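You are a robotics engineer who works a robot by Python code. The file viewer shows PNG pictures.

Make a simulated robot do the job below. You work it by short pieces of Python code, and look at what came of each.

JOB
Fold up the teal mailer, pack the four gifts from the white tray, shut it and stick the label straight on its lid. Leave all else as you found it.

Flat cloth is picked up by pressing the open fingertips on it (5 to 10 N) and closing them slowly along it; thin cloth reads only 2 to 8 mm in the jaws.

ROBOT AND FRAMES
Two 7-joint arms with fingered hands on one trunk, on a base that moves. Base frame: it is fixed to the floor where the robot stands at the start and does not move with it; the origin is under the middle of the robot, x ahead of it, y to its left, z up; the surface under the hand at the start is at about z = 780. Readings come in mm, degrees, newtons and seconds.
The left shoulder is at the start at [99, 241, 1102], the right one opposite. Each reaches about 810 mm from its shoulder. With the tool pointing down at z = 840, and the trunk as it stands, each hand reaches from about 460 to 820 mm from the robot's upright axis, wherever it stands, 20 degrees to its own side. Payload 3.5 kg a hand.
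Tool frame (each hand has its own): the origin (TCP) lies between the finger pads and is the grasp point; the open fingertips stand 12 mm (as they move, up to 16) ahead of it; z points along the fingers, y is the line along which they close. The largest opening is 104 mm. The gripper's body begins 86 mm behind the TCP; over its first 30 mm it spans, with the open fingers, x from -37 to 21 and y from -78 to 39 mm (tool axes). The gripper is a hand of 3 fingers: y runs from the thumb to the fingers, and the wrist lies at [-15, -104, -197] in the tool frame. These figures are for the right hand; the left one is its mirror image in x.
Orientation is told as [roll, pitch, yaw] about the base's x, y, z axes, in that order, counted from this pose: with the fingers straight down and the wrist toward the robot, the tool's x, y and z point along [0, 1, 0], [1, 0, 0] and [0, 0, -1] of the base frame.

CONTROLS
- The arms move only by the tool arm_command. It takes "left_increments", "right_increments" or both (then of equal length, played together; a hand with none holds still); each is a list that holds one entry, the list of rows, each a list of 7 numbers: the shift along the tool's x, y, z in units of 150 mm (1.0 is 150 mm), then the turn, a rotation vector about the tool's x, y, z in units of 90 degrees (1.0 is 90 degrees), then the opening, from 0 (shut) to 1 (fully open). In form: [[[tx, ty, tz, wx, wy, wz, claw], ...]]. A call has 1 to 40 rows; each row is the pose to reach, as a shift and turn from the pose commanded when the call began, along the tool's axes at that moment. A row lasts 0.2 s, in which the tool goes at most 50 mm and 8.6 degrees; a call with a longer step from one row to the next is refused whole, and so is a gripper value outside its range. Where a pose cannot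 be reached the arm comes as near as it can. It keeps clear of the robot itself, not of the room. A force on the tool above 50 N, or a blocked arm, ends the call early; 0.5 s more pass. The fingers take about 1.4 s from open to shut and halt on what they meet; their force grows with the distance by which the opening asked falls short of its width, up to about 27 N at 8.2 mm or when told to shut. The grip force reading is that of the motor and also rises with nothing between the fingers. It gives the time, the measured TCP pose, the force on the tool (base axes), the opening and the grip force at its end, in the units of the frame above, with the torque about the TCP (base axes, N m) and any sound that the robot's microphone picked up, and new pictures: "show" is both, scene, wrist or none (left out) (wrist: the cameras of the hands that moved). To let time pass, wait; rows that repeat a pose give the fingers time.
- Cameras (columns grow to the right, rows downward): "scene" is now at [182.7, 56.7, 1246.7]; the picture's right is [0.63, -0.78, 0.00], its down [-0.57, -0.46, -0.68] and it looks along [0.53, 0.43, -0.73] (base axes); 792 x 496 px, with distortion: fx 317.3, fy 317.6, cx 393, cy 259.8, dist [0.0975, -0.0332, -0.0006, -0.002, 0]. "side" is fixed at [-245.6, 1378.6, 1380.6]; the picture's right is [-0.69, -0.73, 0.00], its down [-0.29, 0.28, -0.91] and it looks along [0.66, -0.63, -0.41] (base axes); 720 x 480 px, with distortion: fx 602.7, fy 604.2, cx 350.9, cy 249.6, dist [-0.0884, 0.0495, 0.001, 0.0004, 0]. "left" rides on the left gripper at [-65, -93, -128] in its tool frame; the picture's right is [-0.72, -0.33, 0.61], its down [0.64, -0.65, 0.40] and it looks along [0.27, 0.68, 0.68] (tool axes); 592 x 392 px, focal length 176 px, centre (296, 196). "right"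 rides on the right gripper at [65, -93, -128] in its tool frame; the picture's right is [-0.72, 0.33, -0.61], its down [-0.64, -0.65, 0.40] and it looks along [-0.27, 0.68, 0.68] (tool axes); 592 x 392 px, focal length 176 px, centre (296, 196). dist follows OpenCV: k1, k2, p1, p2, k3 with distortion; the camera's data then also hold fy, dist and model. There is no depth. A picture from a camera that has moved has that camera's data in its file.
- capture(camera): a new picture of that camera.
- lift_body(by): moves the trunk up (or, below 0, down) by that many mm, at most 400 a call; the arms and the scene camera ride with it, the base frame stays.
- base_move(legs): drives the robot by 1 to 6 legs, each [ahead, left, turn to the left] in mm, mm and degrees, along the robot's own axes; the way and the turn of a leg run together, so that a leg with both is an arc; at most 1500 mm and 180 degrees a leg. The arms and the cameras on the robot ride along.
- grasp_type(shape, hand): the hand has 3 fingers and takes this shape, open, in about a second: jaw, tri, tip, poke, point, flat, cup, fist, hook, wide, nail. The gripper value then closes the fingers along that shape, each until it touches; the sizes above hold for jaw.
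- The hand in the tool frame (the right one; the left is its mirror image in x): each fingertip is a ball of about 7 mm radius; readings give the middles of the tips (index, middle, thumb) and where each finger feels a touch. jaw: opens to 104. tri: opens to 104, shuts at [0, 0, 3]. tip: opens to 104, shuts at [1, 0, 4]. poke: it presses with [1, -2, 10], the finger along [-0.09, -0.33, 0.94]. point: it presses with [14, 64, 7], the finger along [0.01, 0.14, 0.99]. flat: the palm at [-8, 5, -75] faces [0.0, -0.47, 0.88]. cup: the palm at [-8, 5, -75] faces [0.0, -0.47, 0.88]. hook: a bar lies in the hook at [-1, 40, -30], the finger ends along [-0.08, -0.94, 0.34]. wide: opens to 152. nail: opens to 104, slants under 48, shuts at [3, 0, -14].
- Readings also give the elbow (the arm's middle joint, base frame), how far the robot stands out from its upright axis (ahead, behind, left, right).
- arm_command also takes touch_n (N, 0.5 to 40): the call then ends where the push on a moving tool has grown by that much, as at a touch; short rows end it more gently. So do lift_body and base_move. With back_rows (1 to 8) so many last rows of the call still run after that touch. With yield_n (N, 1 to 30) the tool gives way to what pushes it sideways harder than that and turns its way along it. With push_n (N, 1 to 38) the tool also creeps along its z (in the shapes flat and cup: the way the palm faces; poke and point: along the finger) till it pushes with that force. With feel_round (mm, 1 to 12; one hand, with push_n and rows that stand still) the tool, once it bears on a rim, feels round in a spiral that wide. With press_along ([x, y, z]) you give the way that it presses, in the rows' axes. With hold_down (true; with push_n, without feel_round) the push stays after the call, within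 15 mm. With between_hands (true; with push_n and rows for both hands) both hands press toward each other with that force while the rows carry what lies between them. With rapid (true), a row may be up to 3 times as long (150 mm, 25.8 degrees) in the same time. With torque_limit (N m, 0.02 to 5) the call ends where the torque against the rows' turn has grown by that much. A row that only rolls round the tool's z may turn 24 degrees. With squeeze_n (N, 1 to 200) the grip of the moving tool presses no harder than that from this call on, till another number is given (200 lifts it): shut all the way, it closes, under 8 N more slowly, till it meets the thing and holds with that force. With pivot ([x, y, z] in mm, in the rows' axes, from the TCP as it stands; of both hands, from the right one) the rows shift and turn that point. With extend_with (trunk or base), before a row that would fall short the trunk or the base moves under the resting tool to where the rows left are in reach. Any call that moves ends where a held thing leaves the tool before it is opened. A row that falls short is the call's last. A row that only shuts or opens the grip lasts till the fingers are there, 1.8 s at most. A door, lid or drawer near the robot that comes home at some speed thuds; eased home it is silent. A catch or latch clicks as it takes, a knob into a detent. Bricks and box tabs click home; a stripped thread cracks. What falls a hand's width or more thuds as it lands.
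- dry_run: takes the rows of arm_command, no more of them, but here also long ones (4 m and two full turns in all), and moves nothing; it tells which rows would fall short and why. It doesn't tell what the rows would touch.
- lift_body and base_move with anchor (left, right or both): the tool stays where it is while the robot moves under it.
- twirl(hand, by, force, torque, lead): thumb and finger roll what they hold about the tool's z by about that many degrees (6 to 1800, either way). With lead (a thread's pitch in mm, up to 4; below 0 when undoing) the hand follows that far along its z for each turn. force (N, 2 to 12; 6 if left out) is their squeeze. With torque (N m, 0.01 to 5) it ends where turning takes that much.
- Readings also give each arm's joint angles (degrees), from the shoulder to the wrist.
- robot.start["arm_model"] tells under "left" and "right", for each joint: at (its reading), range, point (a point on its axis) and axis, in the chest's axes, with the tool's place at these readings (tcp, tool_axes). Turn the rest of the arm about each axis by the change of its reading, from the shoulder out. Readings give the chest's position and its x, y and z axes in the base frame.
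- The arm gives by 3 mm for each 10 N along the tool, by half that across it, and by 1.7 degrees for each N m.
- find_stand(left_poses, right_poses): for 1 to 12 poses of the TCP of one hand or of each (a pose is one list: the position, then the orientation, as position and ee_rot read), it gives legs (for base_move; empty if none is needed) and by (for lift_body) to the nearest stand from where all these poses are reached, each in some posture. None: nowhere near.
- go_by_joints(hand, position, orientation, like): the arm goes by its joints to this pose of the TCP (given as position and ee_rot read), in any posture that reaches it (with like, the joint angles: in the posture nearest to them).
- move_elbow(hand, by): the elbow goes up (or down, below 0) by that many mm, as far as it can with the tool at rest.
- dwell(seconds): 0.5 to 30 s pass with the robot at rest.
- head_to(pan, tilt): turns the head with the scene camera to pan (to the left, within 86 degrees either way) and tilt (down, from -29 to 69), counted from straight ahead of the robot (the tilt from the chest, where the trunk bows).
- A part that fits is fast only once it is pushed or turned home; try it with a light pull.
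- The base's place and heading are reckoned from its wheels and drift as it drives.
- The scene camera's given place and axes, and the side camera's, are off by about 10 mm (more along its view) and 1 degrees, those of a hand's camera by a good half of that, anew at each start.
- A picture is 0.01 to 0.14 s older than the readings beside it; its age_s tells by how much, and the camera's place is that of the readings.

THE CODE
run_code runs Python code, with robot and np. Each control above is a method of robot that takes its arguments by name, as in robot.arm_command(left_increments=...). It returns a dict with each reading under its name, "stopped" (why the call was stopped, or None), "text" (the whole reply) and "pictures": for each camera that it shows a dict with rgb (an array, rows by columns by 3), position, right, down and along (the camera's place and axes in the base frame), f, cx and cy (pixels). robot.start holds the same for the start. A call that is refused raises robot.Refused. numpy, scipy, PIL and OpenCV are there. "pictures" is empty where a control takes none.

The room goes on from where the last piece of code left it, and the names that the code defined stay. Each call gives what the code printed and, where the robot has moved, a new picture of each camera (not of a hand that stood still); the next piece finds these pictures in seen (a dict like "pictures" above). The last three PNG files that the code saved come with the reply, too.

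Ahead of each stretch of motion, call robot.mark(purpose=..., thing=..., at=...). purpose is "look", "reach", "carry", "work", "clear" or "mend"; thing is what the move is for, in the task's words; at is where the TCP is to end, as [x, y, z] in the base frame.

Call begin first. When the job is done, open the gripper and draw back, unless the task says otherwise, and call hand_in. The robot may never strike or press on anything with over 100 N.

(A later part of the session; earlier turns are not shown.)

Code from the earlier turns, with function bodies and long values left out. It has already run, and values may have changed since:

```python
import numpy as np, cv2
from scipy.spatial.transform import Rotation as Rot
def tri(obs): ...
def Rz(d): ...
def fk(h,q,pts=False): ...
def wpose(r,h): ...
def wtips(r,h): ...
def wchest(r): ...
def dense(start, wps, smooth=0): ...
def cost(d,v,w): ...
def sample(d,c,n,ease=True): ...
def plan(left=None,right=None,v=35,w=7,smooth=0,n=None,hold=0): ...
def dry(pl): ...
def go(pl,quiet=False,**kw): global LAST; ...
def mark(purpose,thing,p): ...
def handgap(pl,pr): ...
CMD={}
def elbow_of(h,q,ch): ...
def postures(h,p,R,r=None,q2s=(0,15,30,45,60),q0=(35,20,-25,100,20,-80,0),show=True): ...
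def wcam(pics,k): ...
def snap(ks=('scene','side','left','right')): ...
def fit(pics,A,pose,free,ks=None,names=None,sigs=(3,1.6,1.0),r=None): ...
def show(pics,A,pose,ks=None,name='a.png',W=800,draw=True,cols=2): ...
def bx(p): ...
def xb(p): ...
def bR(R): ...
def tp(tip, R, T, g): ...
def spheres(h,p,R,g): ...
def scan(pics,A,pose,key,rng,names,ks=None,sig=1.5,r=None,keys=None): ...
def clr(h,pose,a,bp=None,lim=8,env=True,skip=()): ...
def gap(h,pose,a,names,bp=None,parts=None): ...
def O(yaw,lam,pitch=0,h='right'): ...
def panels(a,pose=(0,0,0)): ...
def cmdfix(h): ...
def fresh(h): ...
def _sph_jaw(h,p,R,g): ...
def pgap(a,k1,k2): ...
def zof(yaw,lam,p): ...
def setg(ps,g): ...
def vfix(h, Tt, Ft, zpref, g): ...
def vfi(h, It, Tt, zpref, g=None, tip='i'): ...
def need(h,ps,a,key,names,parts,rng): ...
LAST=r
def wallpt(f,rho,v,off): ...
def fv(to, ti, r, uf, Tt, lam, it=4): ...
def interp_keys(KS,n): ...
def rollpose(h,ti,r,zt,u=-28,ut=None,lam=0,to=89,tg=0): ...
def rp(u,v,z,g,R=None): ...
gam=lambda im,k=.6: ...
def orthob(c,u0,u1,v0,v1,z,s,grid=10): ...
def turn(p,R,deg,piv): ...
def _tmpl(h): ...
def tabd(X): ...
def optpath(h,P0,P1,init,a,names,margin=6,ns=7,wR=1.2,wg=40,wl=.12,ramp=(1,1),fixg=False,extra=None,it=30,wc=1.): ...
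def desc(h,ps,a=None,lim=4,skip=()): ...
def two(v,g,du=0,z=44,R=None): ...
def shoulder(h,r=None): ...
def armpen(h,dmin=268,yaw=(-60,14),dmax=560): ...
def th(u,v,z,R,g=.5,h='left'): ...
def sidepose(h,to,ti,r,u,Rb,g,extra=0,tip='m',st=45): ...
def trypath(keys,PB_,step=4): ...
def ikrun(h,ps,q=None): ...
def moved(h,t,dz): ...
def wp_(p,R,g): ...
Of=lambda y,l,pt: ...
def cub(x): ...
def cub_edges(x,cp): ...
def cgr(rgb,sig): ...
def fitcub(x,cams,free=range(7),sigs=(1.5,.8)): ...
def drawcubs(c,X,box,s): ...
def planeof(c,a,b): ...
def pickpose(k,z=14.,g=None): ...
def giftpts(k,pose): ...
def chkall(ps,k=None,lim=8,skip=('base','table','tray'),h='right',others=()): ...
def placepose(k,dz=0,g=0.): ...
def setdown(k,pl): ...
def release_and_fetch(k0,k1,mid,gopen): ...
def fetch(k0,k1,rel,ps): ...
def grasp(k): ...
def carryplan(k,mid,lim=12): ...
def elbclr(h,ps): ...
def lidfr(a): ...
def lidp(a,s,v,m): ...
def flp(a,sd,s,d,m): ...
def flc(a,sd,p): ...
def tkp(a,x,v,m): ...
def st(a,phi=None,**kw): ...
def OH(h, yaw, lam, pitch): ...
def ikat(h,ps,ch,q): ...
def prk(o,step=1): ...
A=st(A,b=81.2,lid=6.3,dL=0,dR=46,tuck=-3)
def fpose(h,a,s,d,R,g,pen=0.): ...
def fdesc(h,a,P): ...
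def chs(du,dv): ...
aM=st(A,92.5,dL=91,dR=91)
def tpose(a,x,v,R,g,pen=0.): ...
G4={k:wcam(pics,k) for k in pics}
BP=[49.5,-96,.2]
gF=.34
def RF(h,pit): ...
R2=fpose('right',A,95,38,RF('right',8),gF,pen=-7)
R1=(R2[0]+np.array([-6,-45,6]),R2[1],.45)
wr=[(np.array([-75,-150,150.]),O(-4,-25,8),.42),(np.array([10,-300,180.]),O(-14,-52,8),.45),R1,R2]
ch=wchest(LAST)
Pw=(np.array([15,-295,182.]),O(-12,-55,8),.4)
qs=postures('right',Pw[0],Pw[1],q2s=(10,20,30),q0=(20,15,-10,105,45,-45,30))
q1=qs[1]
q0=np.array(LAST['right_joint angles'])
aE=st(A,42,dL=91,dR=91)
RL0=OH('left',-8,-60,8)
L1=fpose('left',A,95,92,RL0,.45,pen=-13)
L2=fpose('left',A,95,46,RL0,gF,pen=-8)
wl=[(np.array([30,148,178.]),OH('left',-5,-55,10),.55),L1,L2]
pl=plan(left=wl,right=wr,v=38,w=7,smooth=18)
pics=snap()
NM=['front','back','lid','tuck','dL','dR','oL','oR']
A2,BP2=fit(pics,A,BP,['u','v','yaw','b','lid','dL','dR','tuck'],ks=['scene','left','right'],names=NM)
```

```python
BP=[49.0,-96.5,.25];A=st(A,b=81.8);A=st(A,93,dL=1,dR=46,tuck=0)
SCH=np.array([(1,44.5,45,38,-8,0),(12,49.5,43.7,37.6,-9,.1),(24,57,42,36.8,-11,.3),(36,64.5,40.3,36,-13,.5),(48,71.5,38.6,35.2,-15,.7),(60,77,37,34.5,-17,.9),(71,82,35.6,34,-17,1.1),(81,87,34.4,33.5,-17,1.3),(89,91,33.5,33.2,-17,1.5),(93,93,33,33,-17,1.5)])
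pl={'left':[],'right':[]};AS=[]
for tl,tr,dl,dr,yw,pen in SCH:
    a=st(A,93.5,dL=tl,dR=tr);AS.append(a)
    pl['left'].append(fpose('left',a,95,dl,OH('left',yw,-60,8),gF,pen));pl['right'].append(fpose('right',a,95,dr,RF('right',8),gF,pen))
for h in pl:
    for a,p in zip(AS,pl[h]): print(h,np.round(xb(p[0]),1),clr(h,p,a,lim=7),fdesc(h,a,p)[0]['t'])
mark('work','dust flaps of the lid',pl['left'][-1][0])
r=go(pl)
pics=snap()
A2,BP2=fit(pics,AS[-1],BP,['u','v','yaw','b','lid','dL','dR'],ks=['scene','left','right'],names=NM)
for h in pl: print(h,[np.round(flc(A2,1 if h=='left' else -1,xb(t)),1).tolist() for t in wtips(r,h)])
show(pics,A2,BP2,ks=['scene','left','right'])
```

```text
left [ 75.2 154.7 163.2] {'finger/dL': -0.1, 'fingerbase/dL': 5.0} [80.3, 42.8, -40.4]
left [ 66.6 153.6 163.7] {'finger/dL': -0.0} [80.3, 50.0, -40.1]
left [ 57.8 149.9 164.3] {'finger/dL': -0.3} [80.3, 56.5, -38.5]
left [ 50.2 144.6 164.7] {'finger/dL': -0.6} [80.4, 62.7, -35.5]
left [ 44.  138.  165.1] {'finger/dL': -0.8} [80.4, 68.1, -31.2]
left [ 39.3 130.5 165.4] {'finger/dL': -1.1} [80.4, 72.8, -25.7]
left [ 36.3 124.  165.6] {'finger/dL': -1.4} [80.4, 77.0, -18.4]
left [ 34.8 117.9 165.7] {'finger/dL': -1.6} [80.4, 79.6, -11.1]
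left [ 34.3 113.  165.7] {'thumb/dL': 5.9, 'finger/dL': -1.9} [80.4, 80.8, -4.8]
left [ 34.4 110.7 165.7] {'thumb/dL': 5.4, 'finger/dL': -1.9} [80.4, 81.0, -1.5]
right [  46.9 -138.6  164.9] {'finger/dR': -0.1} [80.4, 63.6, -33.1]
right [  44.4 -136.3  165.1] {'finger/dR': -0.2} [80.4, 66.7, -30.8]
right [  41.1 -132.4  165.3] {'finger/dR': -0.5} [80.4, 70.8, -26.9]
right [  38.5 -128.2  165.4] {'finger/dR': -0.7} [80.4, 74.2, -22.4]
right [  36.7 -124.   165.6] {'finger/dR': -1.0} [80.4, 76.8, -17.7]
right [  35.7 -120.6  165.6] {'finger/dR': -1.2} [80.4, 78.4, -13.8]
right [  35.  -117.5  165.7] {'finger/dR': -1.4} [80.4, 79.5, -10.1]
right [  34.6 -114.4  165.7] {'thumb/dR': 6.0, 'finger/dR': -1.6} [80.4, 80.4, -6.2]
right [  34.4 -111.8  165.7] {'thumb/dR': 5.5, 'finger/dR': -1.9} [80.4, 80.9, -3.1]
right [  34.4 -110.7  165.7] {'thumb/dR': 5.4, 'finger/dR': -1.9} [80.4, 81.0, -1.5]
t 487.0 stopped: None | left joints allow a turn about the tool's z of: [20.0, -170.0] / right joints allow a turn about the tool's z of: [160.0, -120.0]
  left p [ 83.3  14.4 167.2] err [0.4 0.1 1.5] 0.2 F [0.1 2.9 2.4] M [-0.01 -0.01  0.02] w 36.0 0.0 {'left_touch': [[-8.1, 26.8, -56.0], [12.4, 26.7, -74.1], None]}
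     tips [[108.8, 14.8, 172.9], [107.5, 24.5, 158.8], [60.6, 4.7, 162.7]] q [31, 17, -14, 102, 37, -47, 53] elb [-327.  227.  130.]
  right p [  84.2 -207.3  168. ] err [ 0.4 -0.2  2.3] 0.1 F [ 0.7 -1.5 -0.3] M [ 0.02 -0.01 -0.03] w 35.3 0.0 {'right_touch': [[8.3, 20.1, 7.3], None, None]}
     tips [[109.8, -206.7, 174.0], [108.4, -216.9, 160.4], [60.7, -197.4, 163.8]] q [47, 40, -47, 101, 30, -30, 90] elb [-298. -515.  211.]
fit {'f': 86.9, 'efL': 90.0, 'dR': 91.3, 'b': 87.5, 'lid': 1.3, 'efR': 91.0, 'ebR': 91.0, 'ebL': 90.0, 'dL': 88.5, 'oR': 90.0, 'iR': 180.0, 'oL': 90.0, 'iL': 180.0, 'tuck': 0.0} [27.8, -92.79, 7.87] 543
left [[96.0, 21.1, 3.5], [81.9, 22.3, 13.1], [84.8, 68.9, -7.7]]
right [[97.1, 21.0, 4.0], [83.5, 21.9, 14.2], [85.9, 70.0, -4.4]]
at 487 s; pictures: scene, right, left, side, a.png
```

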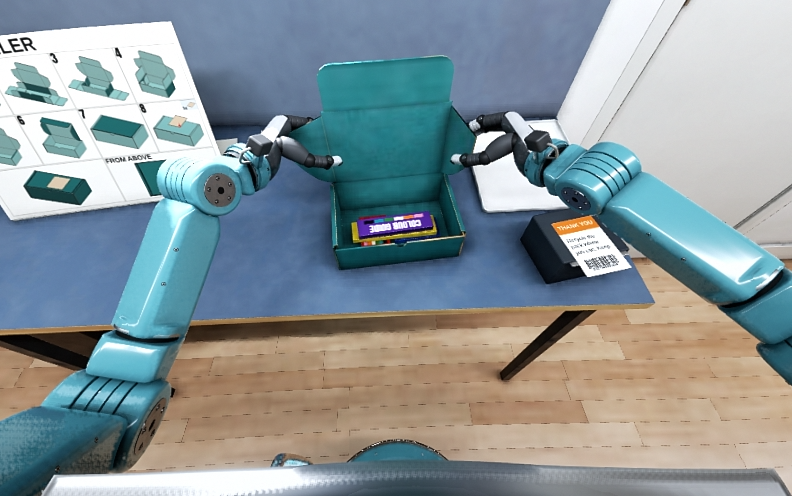

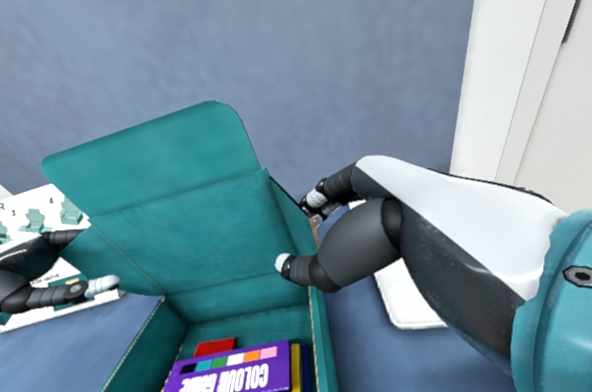

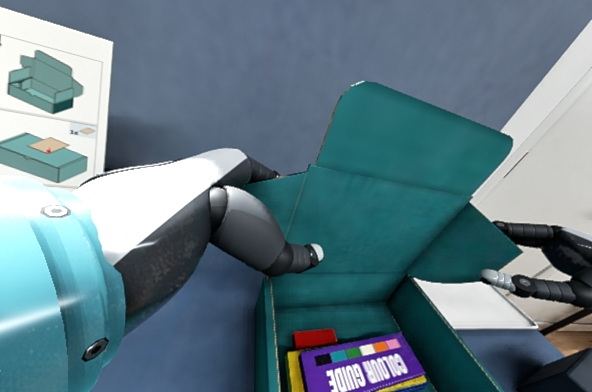

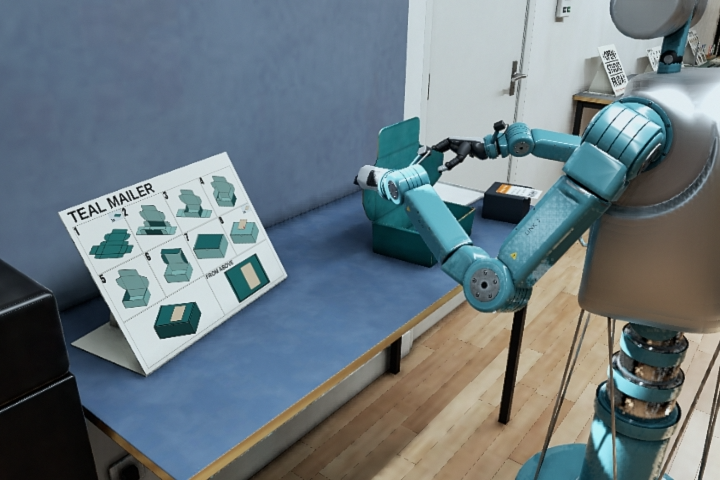

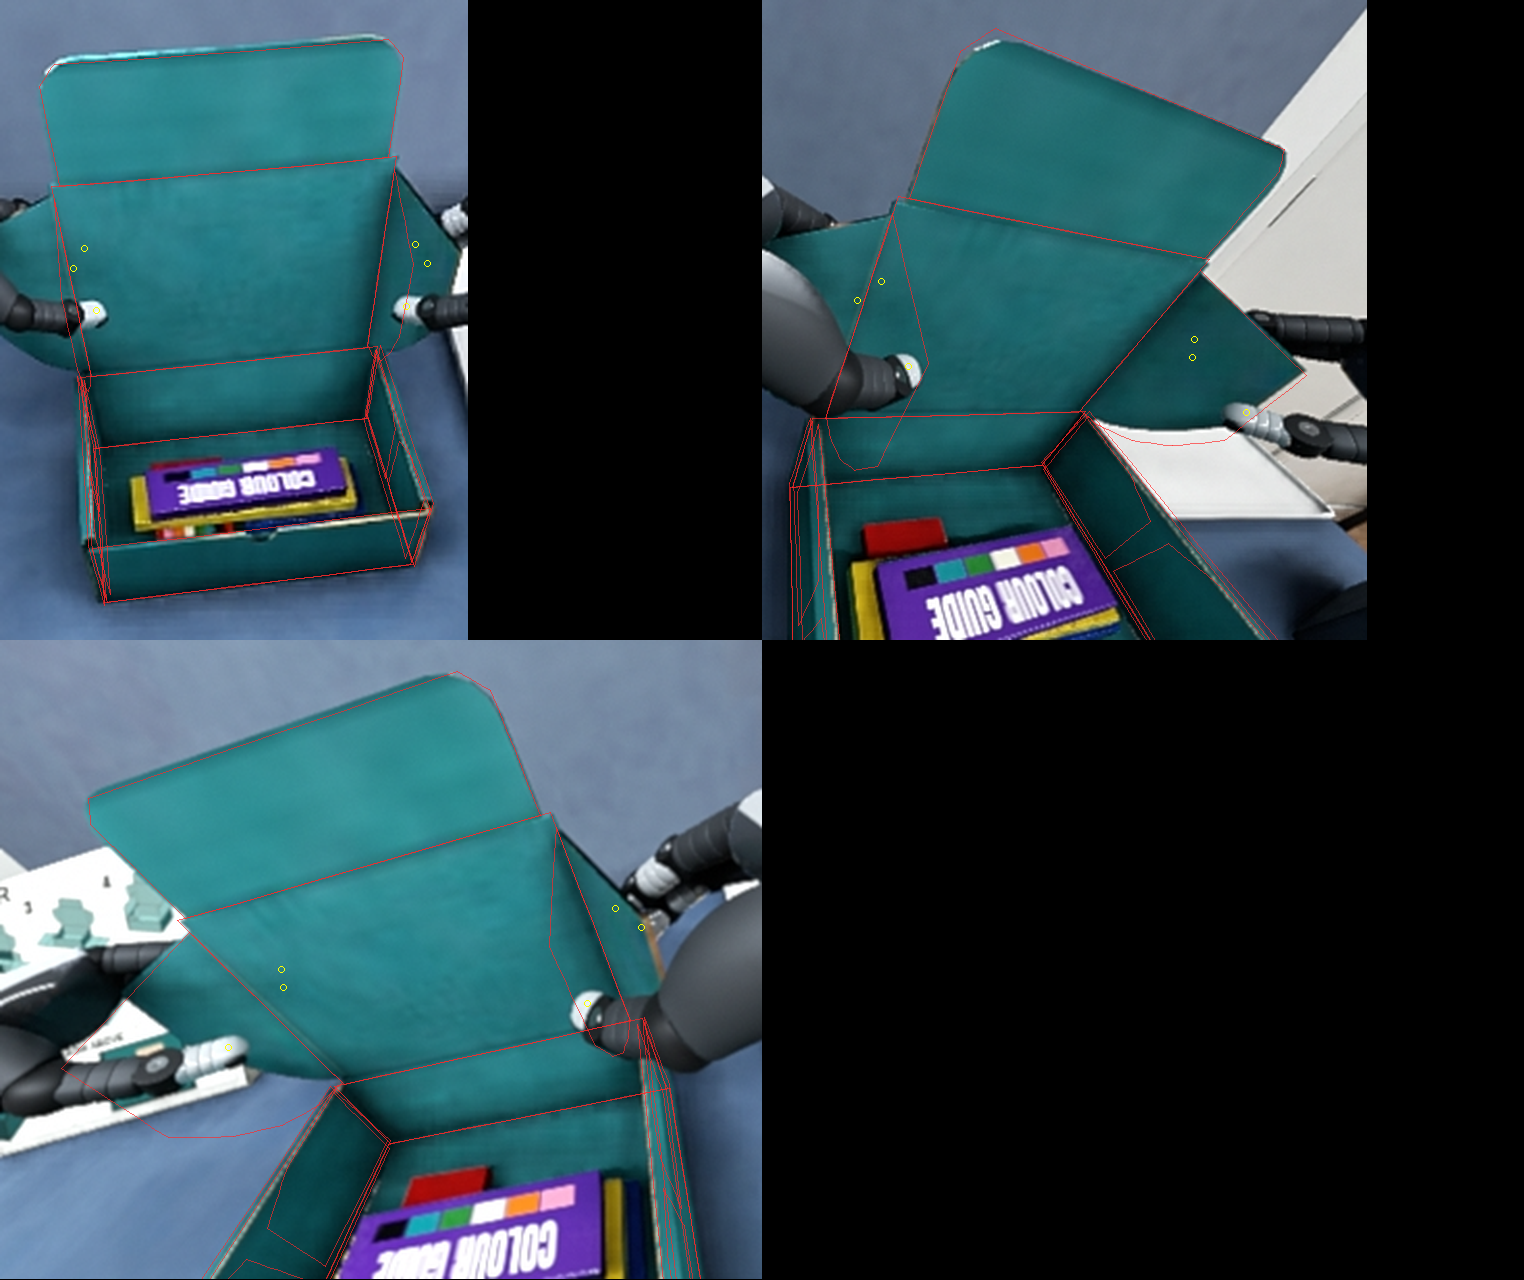

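```python
Ai=dict(A2,dL=10,dR=60,b=85,lid=12);Bi=[15,-92,8]
best=None
for b0,l0,u0 in((82,15,10),(88,10,18),(88,2,27),(90,15,12)):
    a_,b_=fit(pics,dict(Ai,b=b0,lid=l0),[u0,-92,8],['u','v','yaw','b','lid'],ks=['scene','left','right'],names=['front','back','lid','oL','oR'])
a_,b_=fit(pics,dict(Ai,b=87.5,lid=3),[27,-92.8,7.9],['u','v','yaw','b','lid'],ks=['scene','left','right'],names=['front','back','lid','oL','oR'])
a_['dL']=scan(pics,a_,b_,'dL',range(-20,95,2),['dL'],ks=['scene','left','right'])
a_['dR']=scan(pics,a_,b_,'dR',range(20,100,2),['dR'],ks=['scene','left','right'])
A3,BP3=fit(pics,a_,b_,['u','v','yaw','b','lid','dL','dR','tuck'],ks=['scene','left','right','side'],names=NM)
show(pics,A3,BP3,ks=['scene','left','right','side'])
r=robot.dwell(seconds=.5) if False else None
```

```text
fit {'f': 86.9, 'efL': 90.0, 'dR': 60.0, 'b': 86.6, 'lid': 3.7, 'efR': 91.0, 'ebR': 91.0, 'ebL': 90.0, 'dL': 10.0, 'oR': 90.0, 'iR': 180.0, 'oL': 90.0, 'iL': 180.0, 'tuck': 0.0} [26.76, -91.12, 6.77] 368
fit {'f': 86.9, 'efL': 90.0, 'dR': 60.0, 'b': 86.4, 'lid': 6.2, 'efR': 91.0, 'ebR': 91.0, 'ebL': 90.0, 'dL': 10.0, 'oR': 90.0, 'iR': 180.0, 'oL': 90.0, 'iL': 180.0, 'tuck': 0.0} [26.83, -89.88, 7.23] 376
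fit {'f': 86.9, 'efL': 90.0, 'dR': 60.0, 'b': 86.6, 'lid': 6.2, 'efR': 91.0, 'ebR': 91.0, 'ebL': 90.0, 'dL': 10.0, 'oR': 90.0, 'iR': 180.0, 'oL': 90.0, 'iL': 180.0, 'tuck': 0.0} [27.11, -89.86, 7.38] 377
fit {'f': 86.9, 'efL': 90.0, 'dR': 60.0, 'b': 111.8, 'lid': -7.2, 'efR': 91.0, 'ebR': 91.0, 'ebL': 90.0, 'dL': 10.0, 'oR': 90.0, 'iR': 180.0, 'oL': 90.0, 'iL': 180.0, 'tuck': 0.0} [26.74, -89.95, 7.28] 316
fit {'f': 86.9, 'efL': 90.0, 'dR': 60.0, 'b': 86.7, 'lid': -0.8, 'efR': 91.0, 'ebR': 91.0, 'ebL': 90.0, 'dL': 10.0, 'oR': 90.0, 'iR': 180.0, 'oL': 90.0, 'iL': 180.0, 'tuck': 0.0} [27.19, -90.03, 7.57] 375
scan dL [(4.0, 22), (74.0, 22), (80.0, 19), (88.0, 19)]
scan dR [(60.0, 47), (88.0, 24), (94.0, 24), (22.0, 13)]
fit {'f': 86.9, 'efL': 90.0, 'dR': 58.2, 'b': 86.3, 'lid': 3.3, 'efR': 91.0, 'ebR': 91.0, 'ebL': 90.0, 'dL': 3.1, 'oR': 90.0, 'iR': 180.0, 'oL': 90.0, 'iL': 180.0, 'tuck': -2.2} [27.22, -91.94, 7.53] 752
at 487 s; pictures: a.png
```

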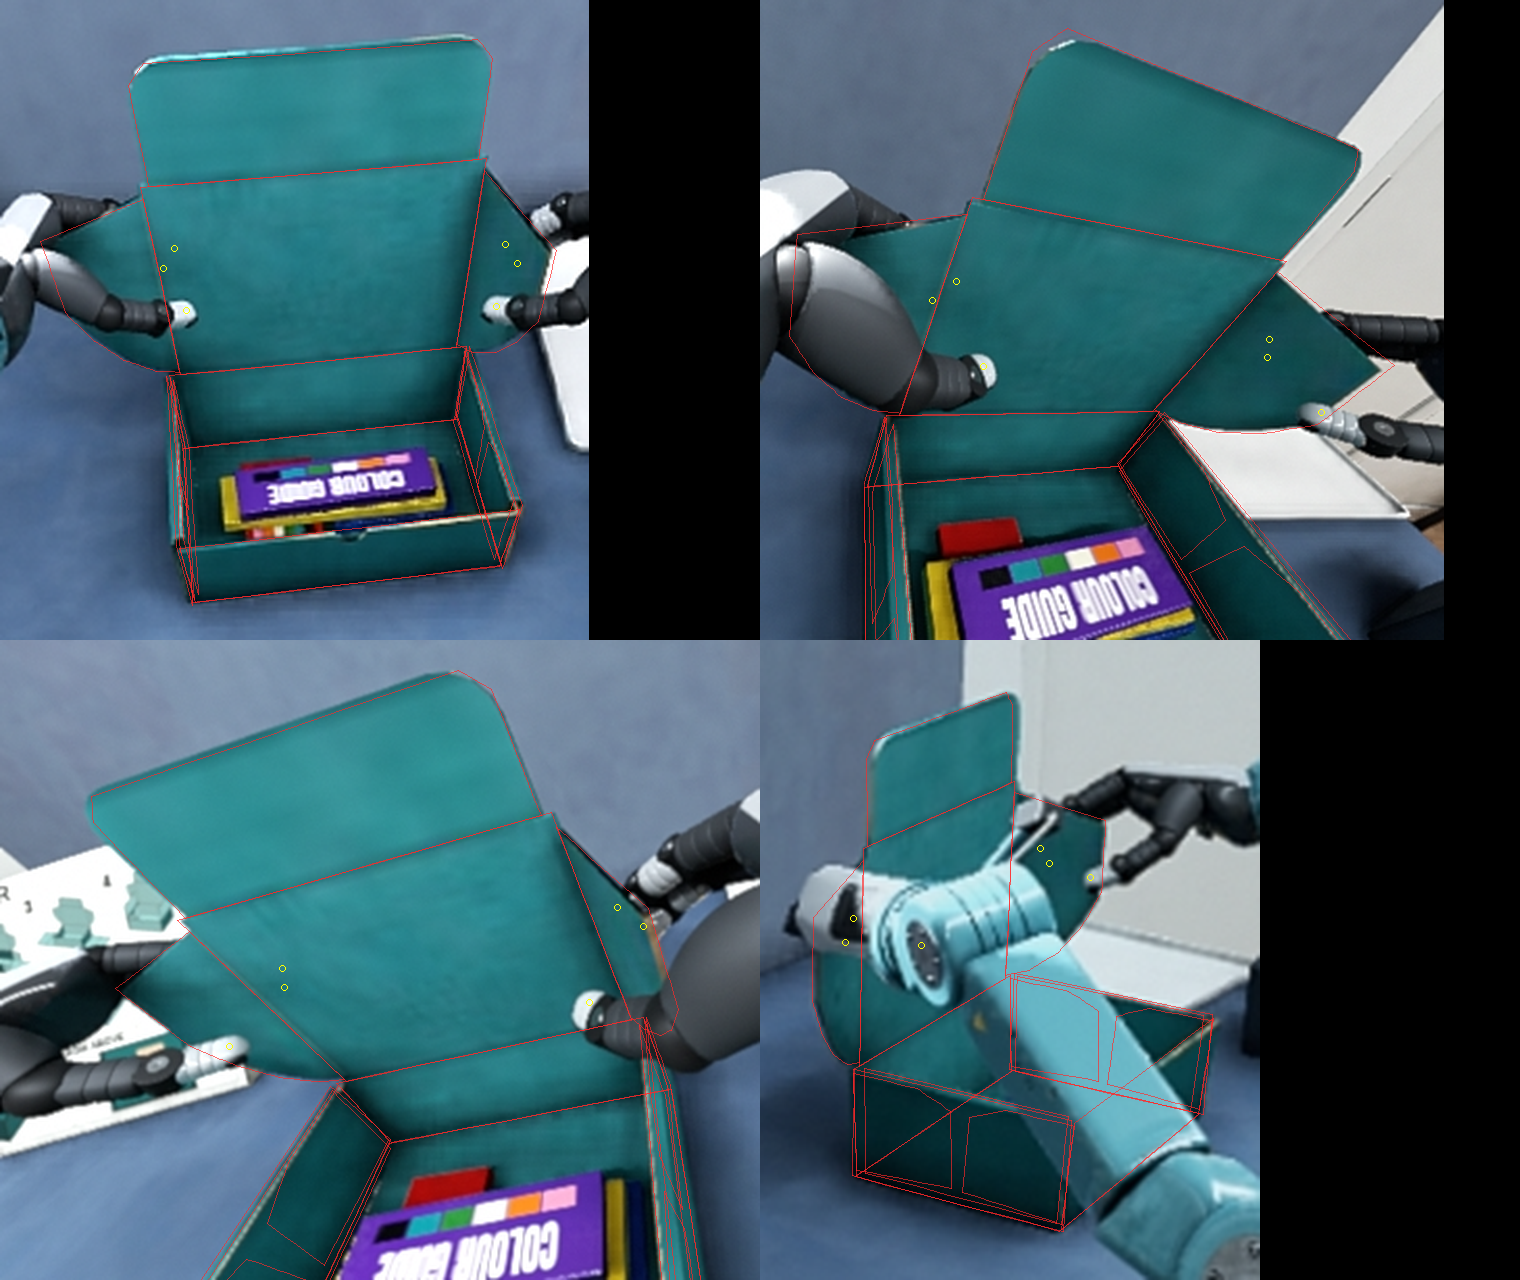

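```python
A=dict(A3,dR=59,dL=3,tuck=0);BP=[27.1,-91.2,7.45]
src2='''
def _tuckfix(a,pose=(0,0,0),_p=panels):
    O_=_p(a,pose);T=O_['tuck'];d=(T[1]-T[0])/56.;T=T.copy();T[1]+=d*2;T[4]+=d*2;T[2]+=d*4;T[3]+=d*4;O_['tuck']=T;return O_
panels=_tuckfix
'''
if panels.__name__!='_tuckfix': exec(src2)
print('now',clr('left',CMD['left'],A,lim=6),clr('right',CMD['right'],A,lim=6))
Arest=st(dict(A,b=81.5),93,dR=47,dL=2)
gC=.235
LT=fpose('left',Arest,95,49,OH('left',0,-60,8),gC,pen=-3)
p,R,g=CMD['left'];out=Rz(BP[2])@np.array([0,1,0.])
wl=[(p+out*14+np.array([2,0,1]),R,gF),((p+LT[0])/2+out*6,R@Rot.from_rotvec(.5*Rot.from_matrix(R.T@LT[1]).as_rotvec()).as_matrix(),gF),(LT[0],LT[1],gC)]
RP=O(0,-35,0);gP=.46
PT=tp(np.array([92,42,271.]),RP,(0,0,3),gP)
p,R,g=CMD['right']
wr=[(p+np.array([10,-18,6]),R,.38),(bx([68,-160,240]),bR(O(-12,-52,5)),gP),(bx([88,-95,308]),bR(O(-2,-42,0)),gP),(PT[0]-PT[1][:,2]*45,PT[1],gP),PT]
pl=plan(right=wr,v=36,w=7,smooth=16);n=len(pl['right'])
d=dense(CMD['left'],wl);ll=sample(d,cost(d,10,4),6);ll=[(a,b,gF) for a,b,c in ll]+[(LT[0],LT[1],gC)];pl['left']=ll+[ll[-1]]*(n-len(ll))
for i in range(n):
    print(i,np.round(xb(pl['left'][i][0])),clr('left',pl['left'][i],A,lim=6),clr('left',pl['left'][i],Arest,lim=3),'|',np.round(xb(pl['right'][i][0])),clr('right',pl['right'][i],A,lim=12),clr('right',pl['right'][i],Arest,lim=12),handgap(pl['left'][i],pl['right'][i])[0])
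prk(ikat('right',pl['right'],wchest(LAST),np.array(LAST['right_joint angles'])),2)
prk(ikat('left',ll,wchest(LAST),np.array(LAST['left_joint angles'])),3)
dry(pl);
```

```text
now {'finger/lid': 4.0, 'finger/dL': 4.0, 'fingerbase/dL': -1.4, 'palm/dL': -12.6} {'finger/dR': 0.3}
0 [ 70. 104. 166.] {'finger/lid': 5.3, 'finger/dL': 5.2, 'fingerbase/dL': 0.7, 'palm/dL': -9.7} {'finger/lid': -5.4, 'finger/dL': -6.4, 'fingerbase/dL': -9.4, 'palm/dL': -6.6} | [  48. -137.  173.] {'thumb/dR': 1.4} {'finger/dR': 4.3} 207.7
1 [ 72. 118. 166.] {'palm/dL': 1.3} {'finger/lid': 1.8, 'finger/dL': -2.8, 'fingerbase/dL': -5.4, 'palm/dL': 0.6} | [  57. -149.  201.] {'thumb/dR': -8.6} {'thumb/dR': 10.7} 238.6
2 [ 75. 132. 165.] {} {'finger/dL': 0.2, 'fingerbase/dL': 0.0} | [  66. -155.  231.] {} {} 266.4
3 [ 78. 144. 165.] {} {} | [  74. -142.  259.] {} {} 277.0
4 [ 81. 157. 164.] {} {} | [  81. -119.  283.] {} {'finger/tuck': 11.5} 275.6
5 [ 83. 162. 164.] {} {} | [ 87. -94. 303.] {} {} 264.7
6 [ 83. 162. 164.] {} {} | [ 89. -61. 309.] {} {} 239.3
7 [ 83. 162. 164.] {} {} | [ 90. -27. 309.] {} {} 212.0
8 [ 83. 162. 164.] {} {} | [ 92.   6. 308.] {} {} 186.0
9 [ 83. 162. 164.] {} {} | [ 92.  31. 287.] {} {} 153.2
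10 [ 83. 162. 164.] {} {} | [ 92.  40. 273.] {} {} 137.7
0 [50, 42, -48, 99, 34, -28, 88] 0.0 elb [-296, -522, 220] wr [-70, -358, 244] 115 label
2 [67, 44, -54, 89, 72, -37, 56] 0.0 elb [-258, -529, 281] wr [-19, -390, 327] 183 label
4 [81, 35, -56, 79, 79, -53, 48] 0.0 elb [-212, -489, 323] wr [18, -354, 406] 221 label
6 [89, 25, -59, 72, 77, -60, 48] 0.0 elb [-181, -439, 355] wr [34, -288, 450] 240 label
8 [93, 15, -64, 68, 72, -61, 53] 0.0 elb [-167, -391, 370] wr [30, -213, 460] 251 label
10 [90, 11, -66, 67, 67, -58, 57] 0.0 elb [-165, -370, 355] wr [26, -177, 426] 238 label
0 [31, 18, -14, 102, 38, -47, 52] 0.0 elb [-328, 232, 130] wr [-80, 158, 236] 138 table
3 [33, 26, -13, 95, 59, -45, 37] 0.0 elb [-322, 271, 151] wr [-61, 216, 235] 145 table
6 [35, 28, -12, 90, 69, -47, 28] 0.0 elb [-316, 281, 160] wr [-49, 243, 234] 147 table
DRY 11 rows: every row is in reach
left fingertips at the last pose, as now bent (base frame): [[687.0, 467.0, 951.0], [688.0, 476.0, 937.0], [640.0, 459.0, 940.0]]
right fingertips at the last pose, as now bent (base frame): [[722.0, 365.0, 1054.0], [726.0, 351.0, 1045.0], [674.0, 347.0, 1052.0]]
at 487 s; pictures: scene, side
```

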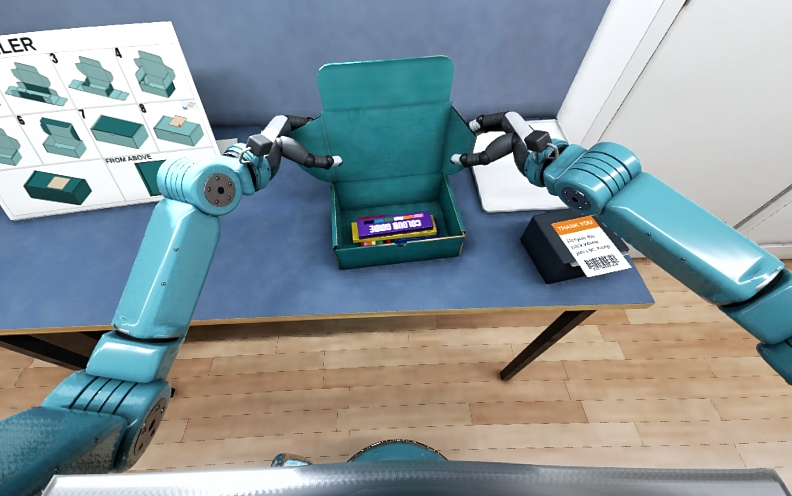

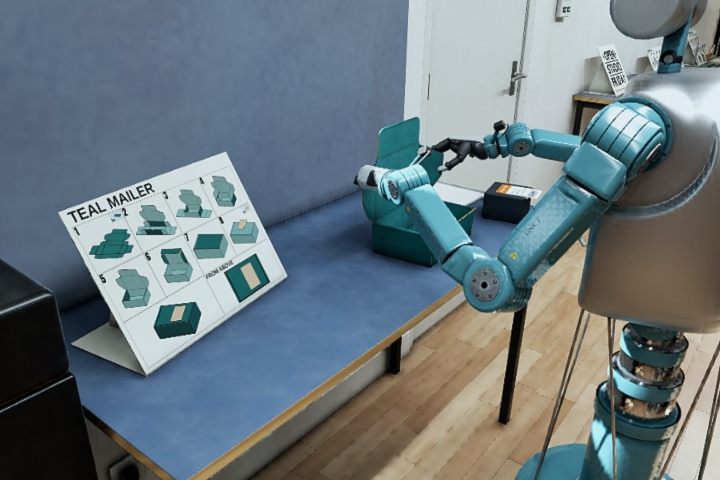

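```python
p,R,g=CMD['right']
wr=[(p+np.array([2,-20,12]),R,.38),(bx([48,-160,232]),bR(O(-14,-54,5)),gP),(bx([84,-98,308]),bR(O(-2,-42,0)),gP),(PT[0]-PT[1][:,2]*45,PT[1],gP),PT]
pl=plan(right=wr,v=34,w=7,smooth=14);n=len(pl['right']);pl['left']=ll+[(LT[0],LT[1],gC)]*0
pl['left']=ll+[ll[-1]]*(n-len(ll))
Amid=st(A,dR=47)
bad=0
for P in dense(CMD['right'],pl['right'])[6::4]:
    for a in(A,Arest,Amid):
        c_=clr('right',P,a,lim=4)
        if c_:print(np.round(xb(P[0])),c_);bad+=min(c_.values())<0
if not bad:
    mark('mend','lid and left dust flap',PT[0]);r=go(pl)
    pics=snap()
    A2,BP2=fit(pics,st(dict(A,b=84),91,dR=47),BP,['u','v','yaw','b','lid','dL','dR','tuck'],ks=['scene','left','right','side'],names=NM)
    show(pics,A2,BP2,ks=['scene','left','right','side'])
```

```text
[  41. -129.  171.] {'finger/dR': -6.4}
[  41. -129.  171.] {'finger/dR': 1.1}
[  41. -134.  174.] {'finger/dR': -2.6}
[  41. -137.  178.] {'finger/dR': 0.4}
[  42. -140.  183.] {'finger/dR': 2.7}
[  43. -143.  189.] {'thumb/dR': 2.7}
[  43. -146.  194.] {'thumb/dR': 1.8}
[  44. -148.  199.] {'thumb/dR': -0.1}
[  44. -151.  204.] {'thumb/dR': -1.1}
[  45. -151.  210.] {'thumb/dR': 1.6}
at 487 s; pictures: none, as the robot has not moved
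```

```python
p,R,g=CMD['right']
wr=[(p+np.array([1,-28,12]),R,.38),(bx([45,-168,232]),bR(O(-14,-54,5)),gP),(bx([84,-100,308]),bR(O(-2,-42,0)),gP),(PT[0]-PT[1][:,2]*45,PT[1],gP),PT]
pl=plan(right=wr,v=34,w=7,smooth=14);n=len(pl['right']);pl['left']=ll+[ll[-1]]*(n-len(ll))
print(min(gap('right',P,a,['dR','lid','tuck'],parts=('thumb','thumbbase','palm','cam','collar')) for P in dense(CMD['right'],pl['right'])[6::4] for a in (A,Arest,Amid)))
mark('mend','lid and left dust flap',PT[0]);r=go(pl)
pics=snap()
A2,BP2=fit(pics,st(dict(A,b=84),91,dR=47),BP,['u','v','yaw','b','lid','dL','dR','tuck'],ks=['scene','left','right','side'],names=NM)
show(pics,A2,BP2,ks=['scene','left','right','side'])
```

```text
0.5424095006310765
t 490.0 stopped: None | left joints allow a turn about the tool's z of: [80.0, -130.0] / right joints allow a turn about the tool's z of: [60.0, -60.0]
  right p [112.  -36.8 276.7] err [-1.1  2.5  3.2] 0.2 F [-0.2  0.  -0.3] M [0.01 0.02 0.  ] w 46.6 0.0 
     tips [[141.2, -25.6, 277.5], [144.0, -39.5, 267.6], [79.9, -39.5, 274.1]] q [94, 12, -72, 67, 71, -54, 59] elb [-165. -374.  370.]
  left p [ 88.6  80.6 164.7] err [0.5 0.1 0.8] 0.4 F [-0.4  1.2  0.7] M [0.02 0.01 0.  ] w 24.7 0.0 
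     tips [[109.6, 76.3, 171.0], [107.9, 85.4, 155.9], [69.4, 76.0, 160.9]] q [36, 29, -14, 90, 70, -46, 29] elb [-318.  289.  163.]
fit {'f': 86.9, 'efL': 90.0, 'dR': 43.9, 'b': 87.4, 'lid': -1.2, 'efR': 91.0, 'ebR': 91.0, 'ebL': 90.0, 'dL': 0.0, 'oR': 90.0, 'iR': 180.0, 'oL': 90.0, 'iL': 180.0, 'tuck': -0.6} [30.99, -91.15, 7.16] 792
at 490 s; pictures: scene, right, left, side, a.png
```

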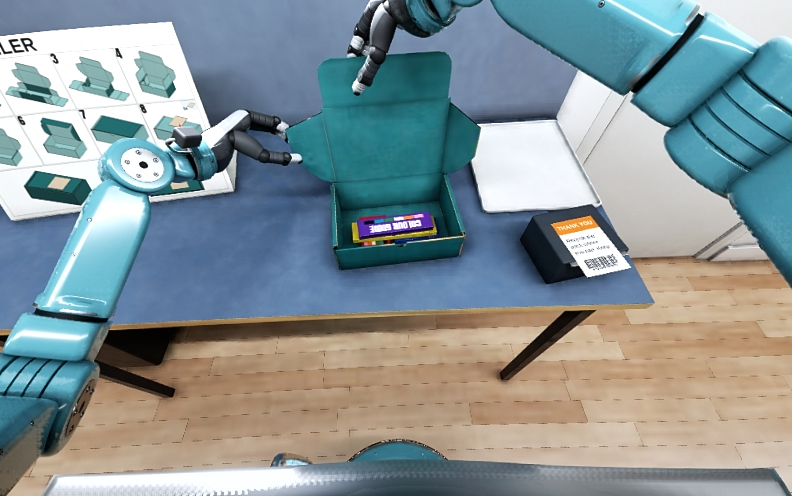

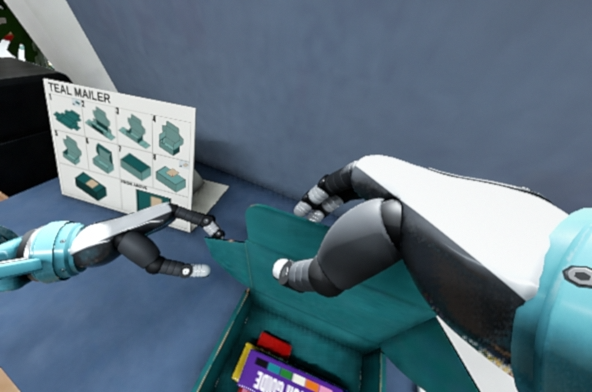

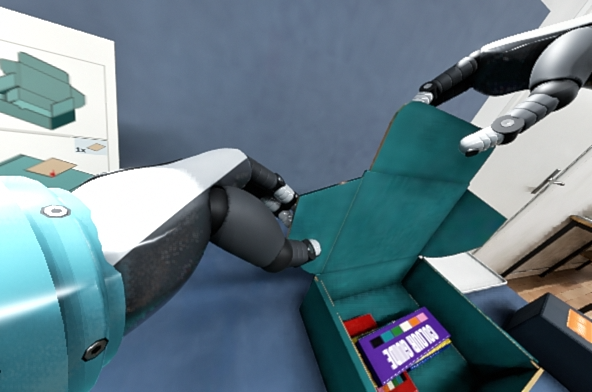

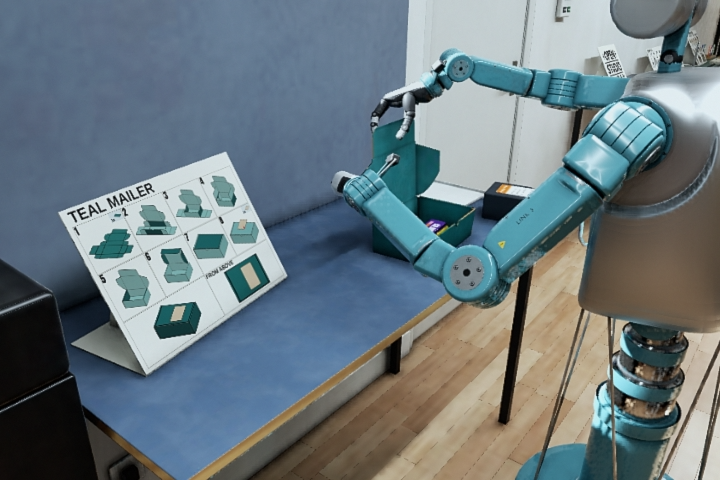

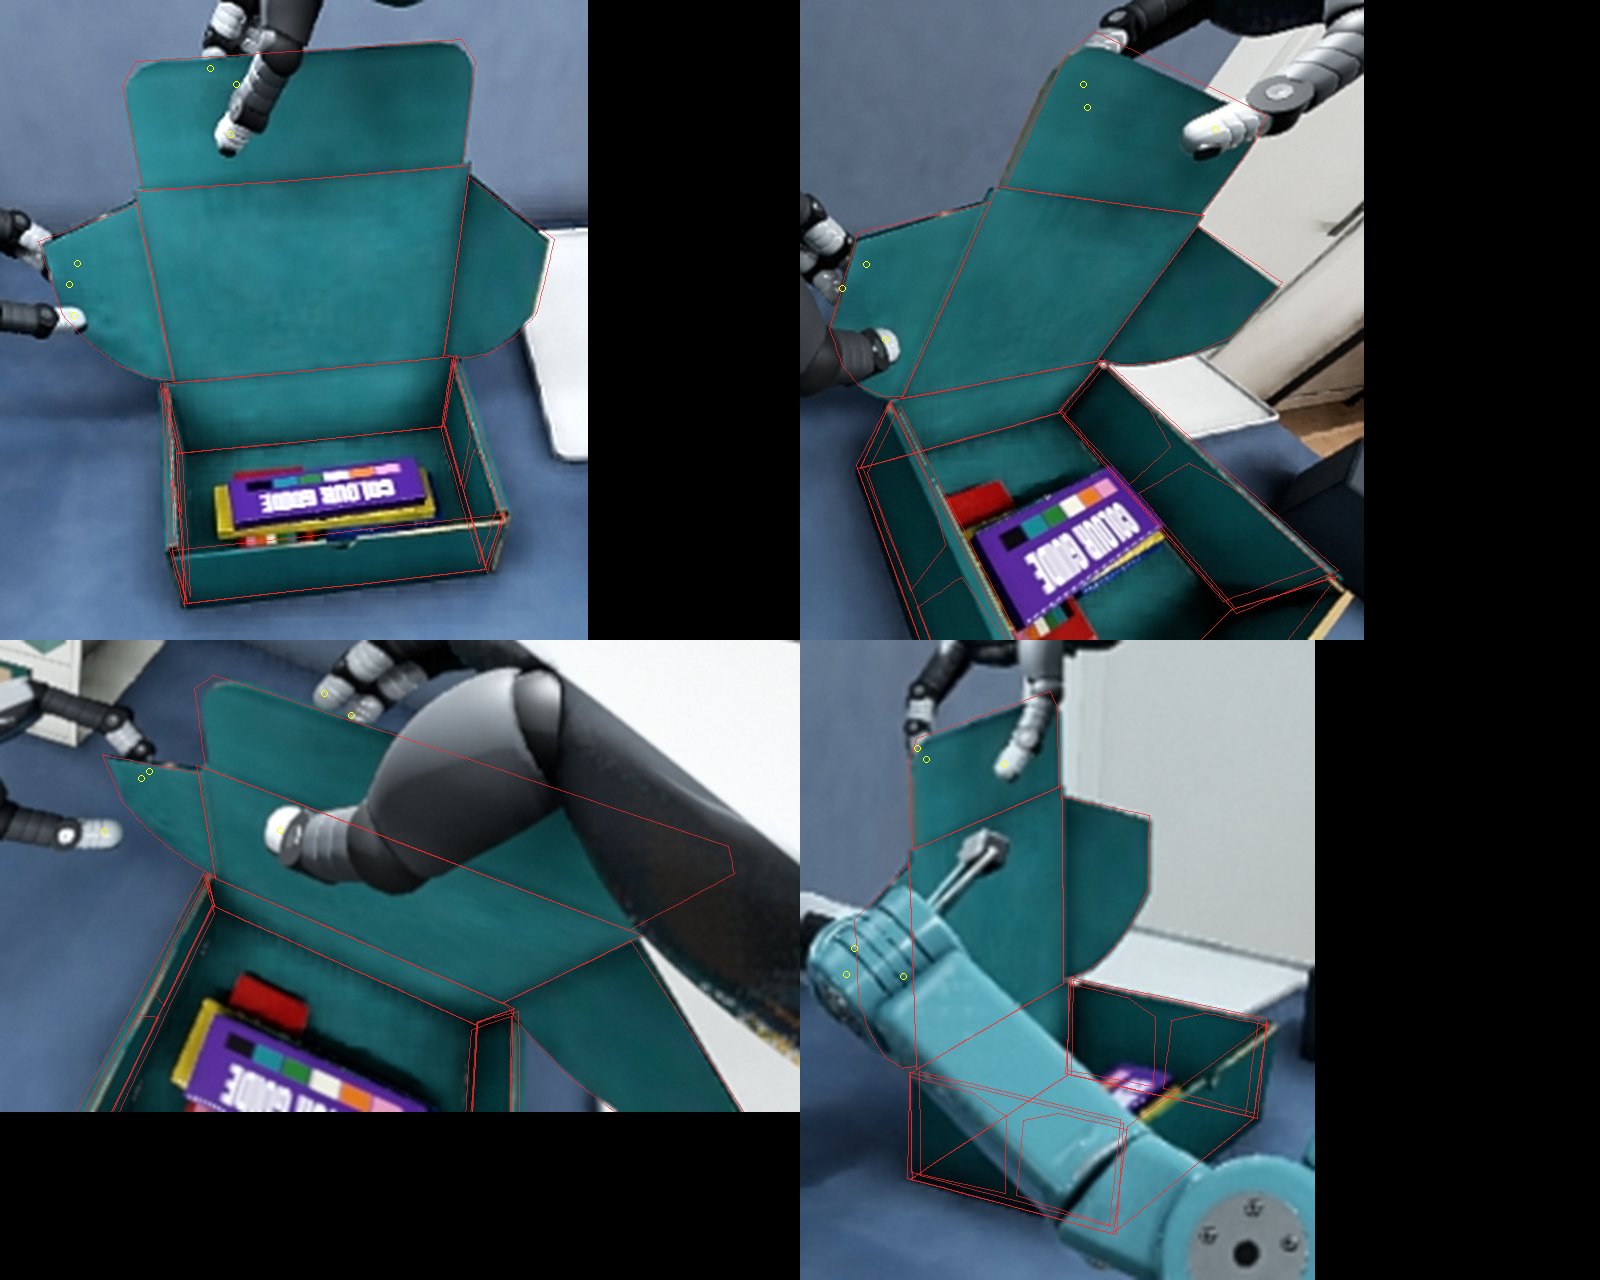

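```python
BP=[28.3,-91.2,7.3];A=st(dict(A2,b=85.3,dR=45,dL=1,tuck=0),93.8)
print(tkp(A,48,42,0),xb(wpose(LAST,'right')[0]))
p,R,g=CMD['right'];p2=p+Rz(BP[2])@np.array([9,0,-2.])
mark('work','lid of the mailer',p2)
r=go({'right':[((p+p2)/2,R,.33),(p2,R,.2),(p2,R,0.)]},squeeze_n=18)
pics=snap()
for ks in (['scene'],['left'],['right'],['side']): fit(pics,A,BP,['u','v','yaw'],ks=ks,names=['front','oL','oR','iL','iR'])
A2,BP2=fit(pics,st(A,95),BP,['b','lid','dL','dR','tuck'],ks=['scene','left','right','side'],names=NM)
show(pics,A2,BP2,ks=['scene','left','right','side'])
```

```text
[ 95.24231578  42.         272.81301196] [ 89.94480156  43.27570789 276.7       ]
t 492.4 stopped: None | right joints allow a turn about the tool's z of: [50.0, -60.0]
  right p [121.  -37.7 273.5] err [-1.   0.5  2. ] 0.2 F [0.5 0.4 0. ] M [0.   0.01 0.  ] w 0.0 18.2 {'right_touch': [[3.8, 0.0, 4.2], [-10.5, -1.4, 2.7], [0.1, -3.7, 2.0]]}
     tips [[123.8, -31.0, 273.3], [126.3, -43.5, 265.7], [112.1, -37.9, 271.5]] q [93, 11, -72, 64, 72, -54, 56] elb [-163. -366.  369.]
fit {'f': 86.9, 'efL': 90.0, 'dR': 45.0, 'b': 85.3, 'lid': 0.9, 'efR': 91.0, 'ebR': 91.0, 'ebL': 90.0, 'dL': 1.0, 'oR': 90.0, 'iR': 180.0, 'oL': 90.0, 'iL': 180.0, 'tuck': 0.0} [26.99, -92.2, 6.66] 195
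fit {'f': 86.9, 'efL': 90.0, 'dR': 45.0, 'b': 85.3, 'lid': 0.9, 'efR': 91.0, 'ebR': 91.0, 'ebL': 90.0, 'dL': 1.0, 'oR': 90.0, 'iR': 180.0, 'oL': 90.0, 'iL': 180.0, 'tuck': 0.0} [32.02, -91.27, 7.04] 139
fit {'f': 86.9, 'efL': 90.0, 'dR': 45.0, 'b': 85.3, 'lid': 0.9, 'efR': 91.0, 'ebR': 91.0, 'ebL': 90.0, 'dL': 1.0, 'oR': 90.0, 'iR': 180.0, 'oL': 90.0, 'iL': 180.0, 'tuck': 0.0} [34.83, -91.07, 7.3] 66
fit {'f': 86.9, 'efL': 90.0, 'dR': 45.0, 'b': 85.3, 'lid': 0.9, 'efR': 91.0, 'ebR': 91.0, 'ebL': 90.0, 'dL': 1.0, 'oR': 90.0, 'iR': 180.0, 'oL': 90.0, 'iL': 180.0, 'tuck': 0.0} [24.68, -87.04, 7.66] 103
fit {'f': 86.9, 'efL': 90.0, 'dR': 43.9, 'b': 85.1, 'lid': 1.6, 'efR': 91.0, 'ebR': 91.0, 'ebL': 90.0, 'dL': -3.0, 'oR': 90.0, 'iR': 180.0, 'oL': 90.0, 'iL': 180.0, 'tuck': -2.5} [28.3, -91.2, 7.3] 787
at 492 s; pictures: scene, right, side, a.png
```

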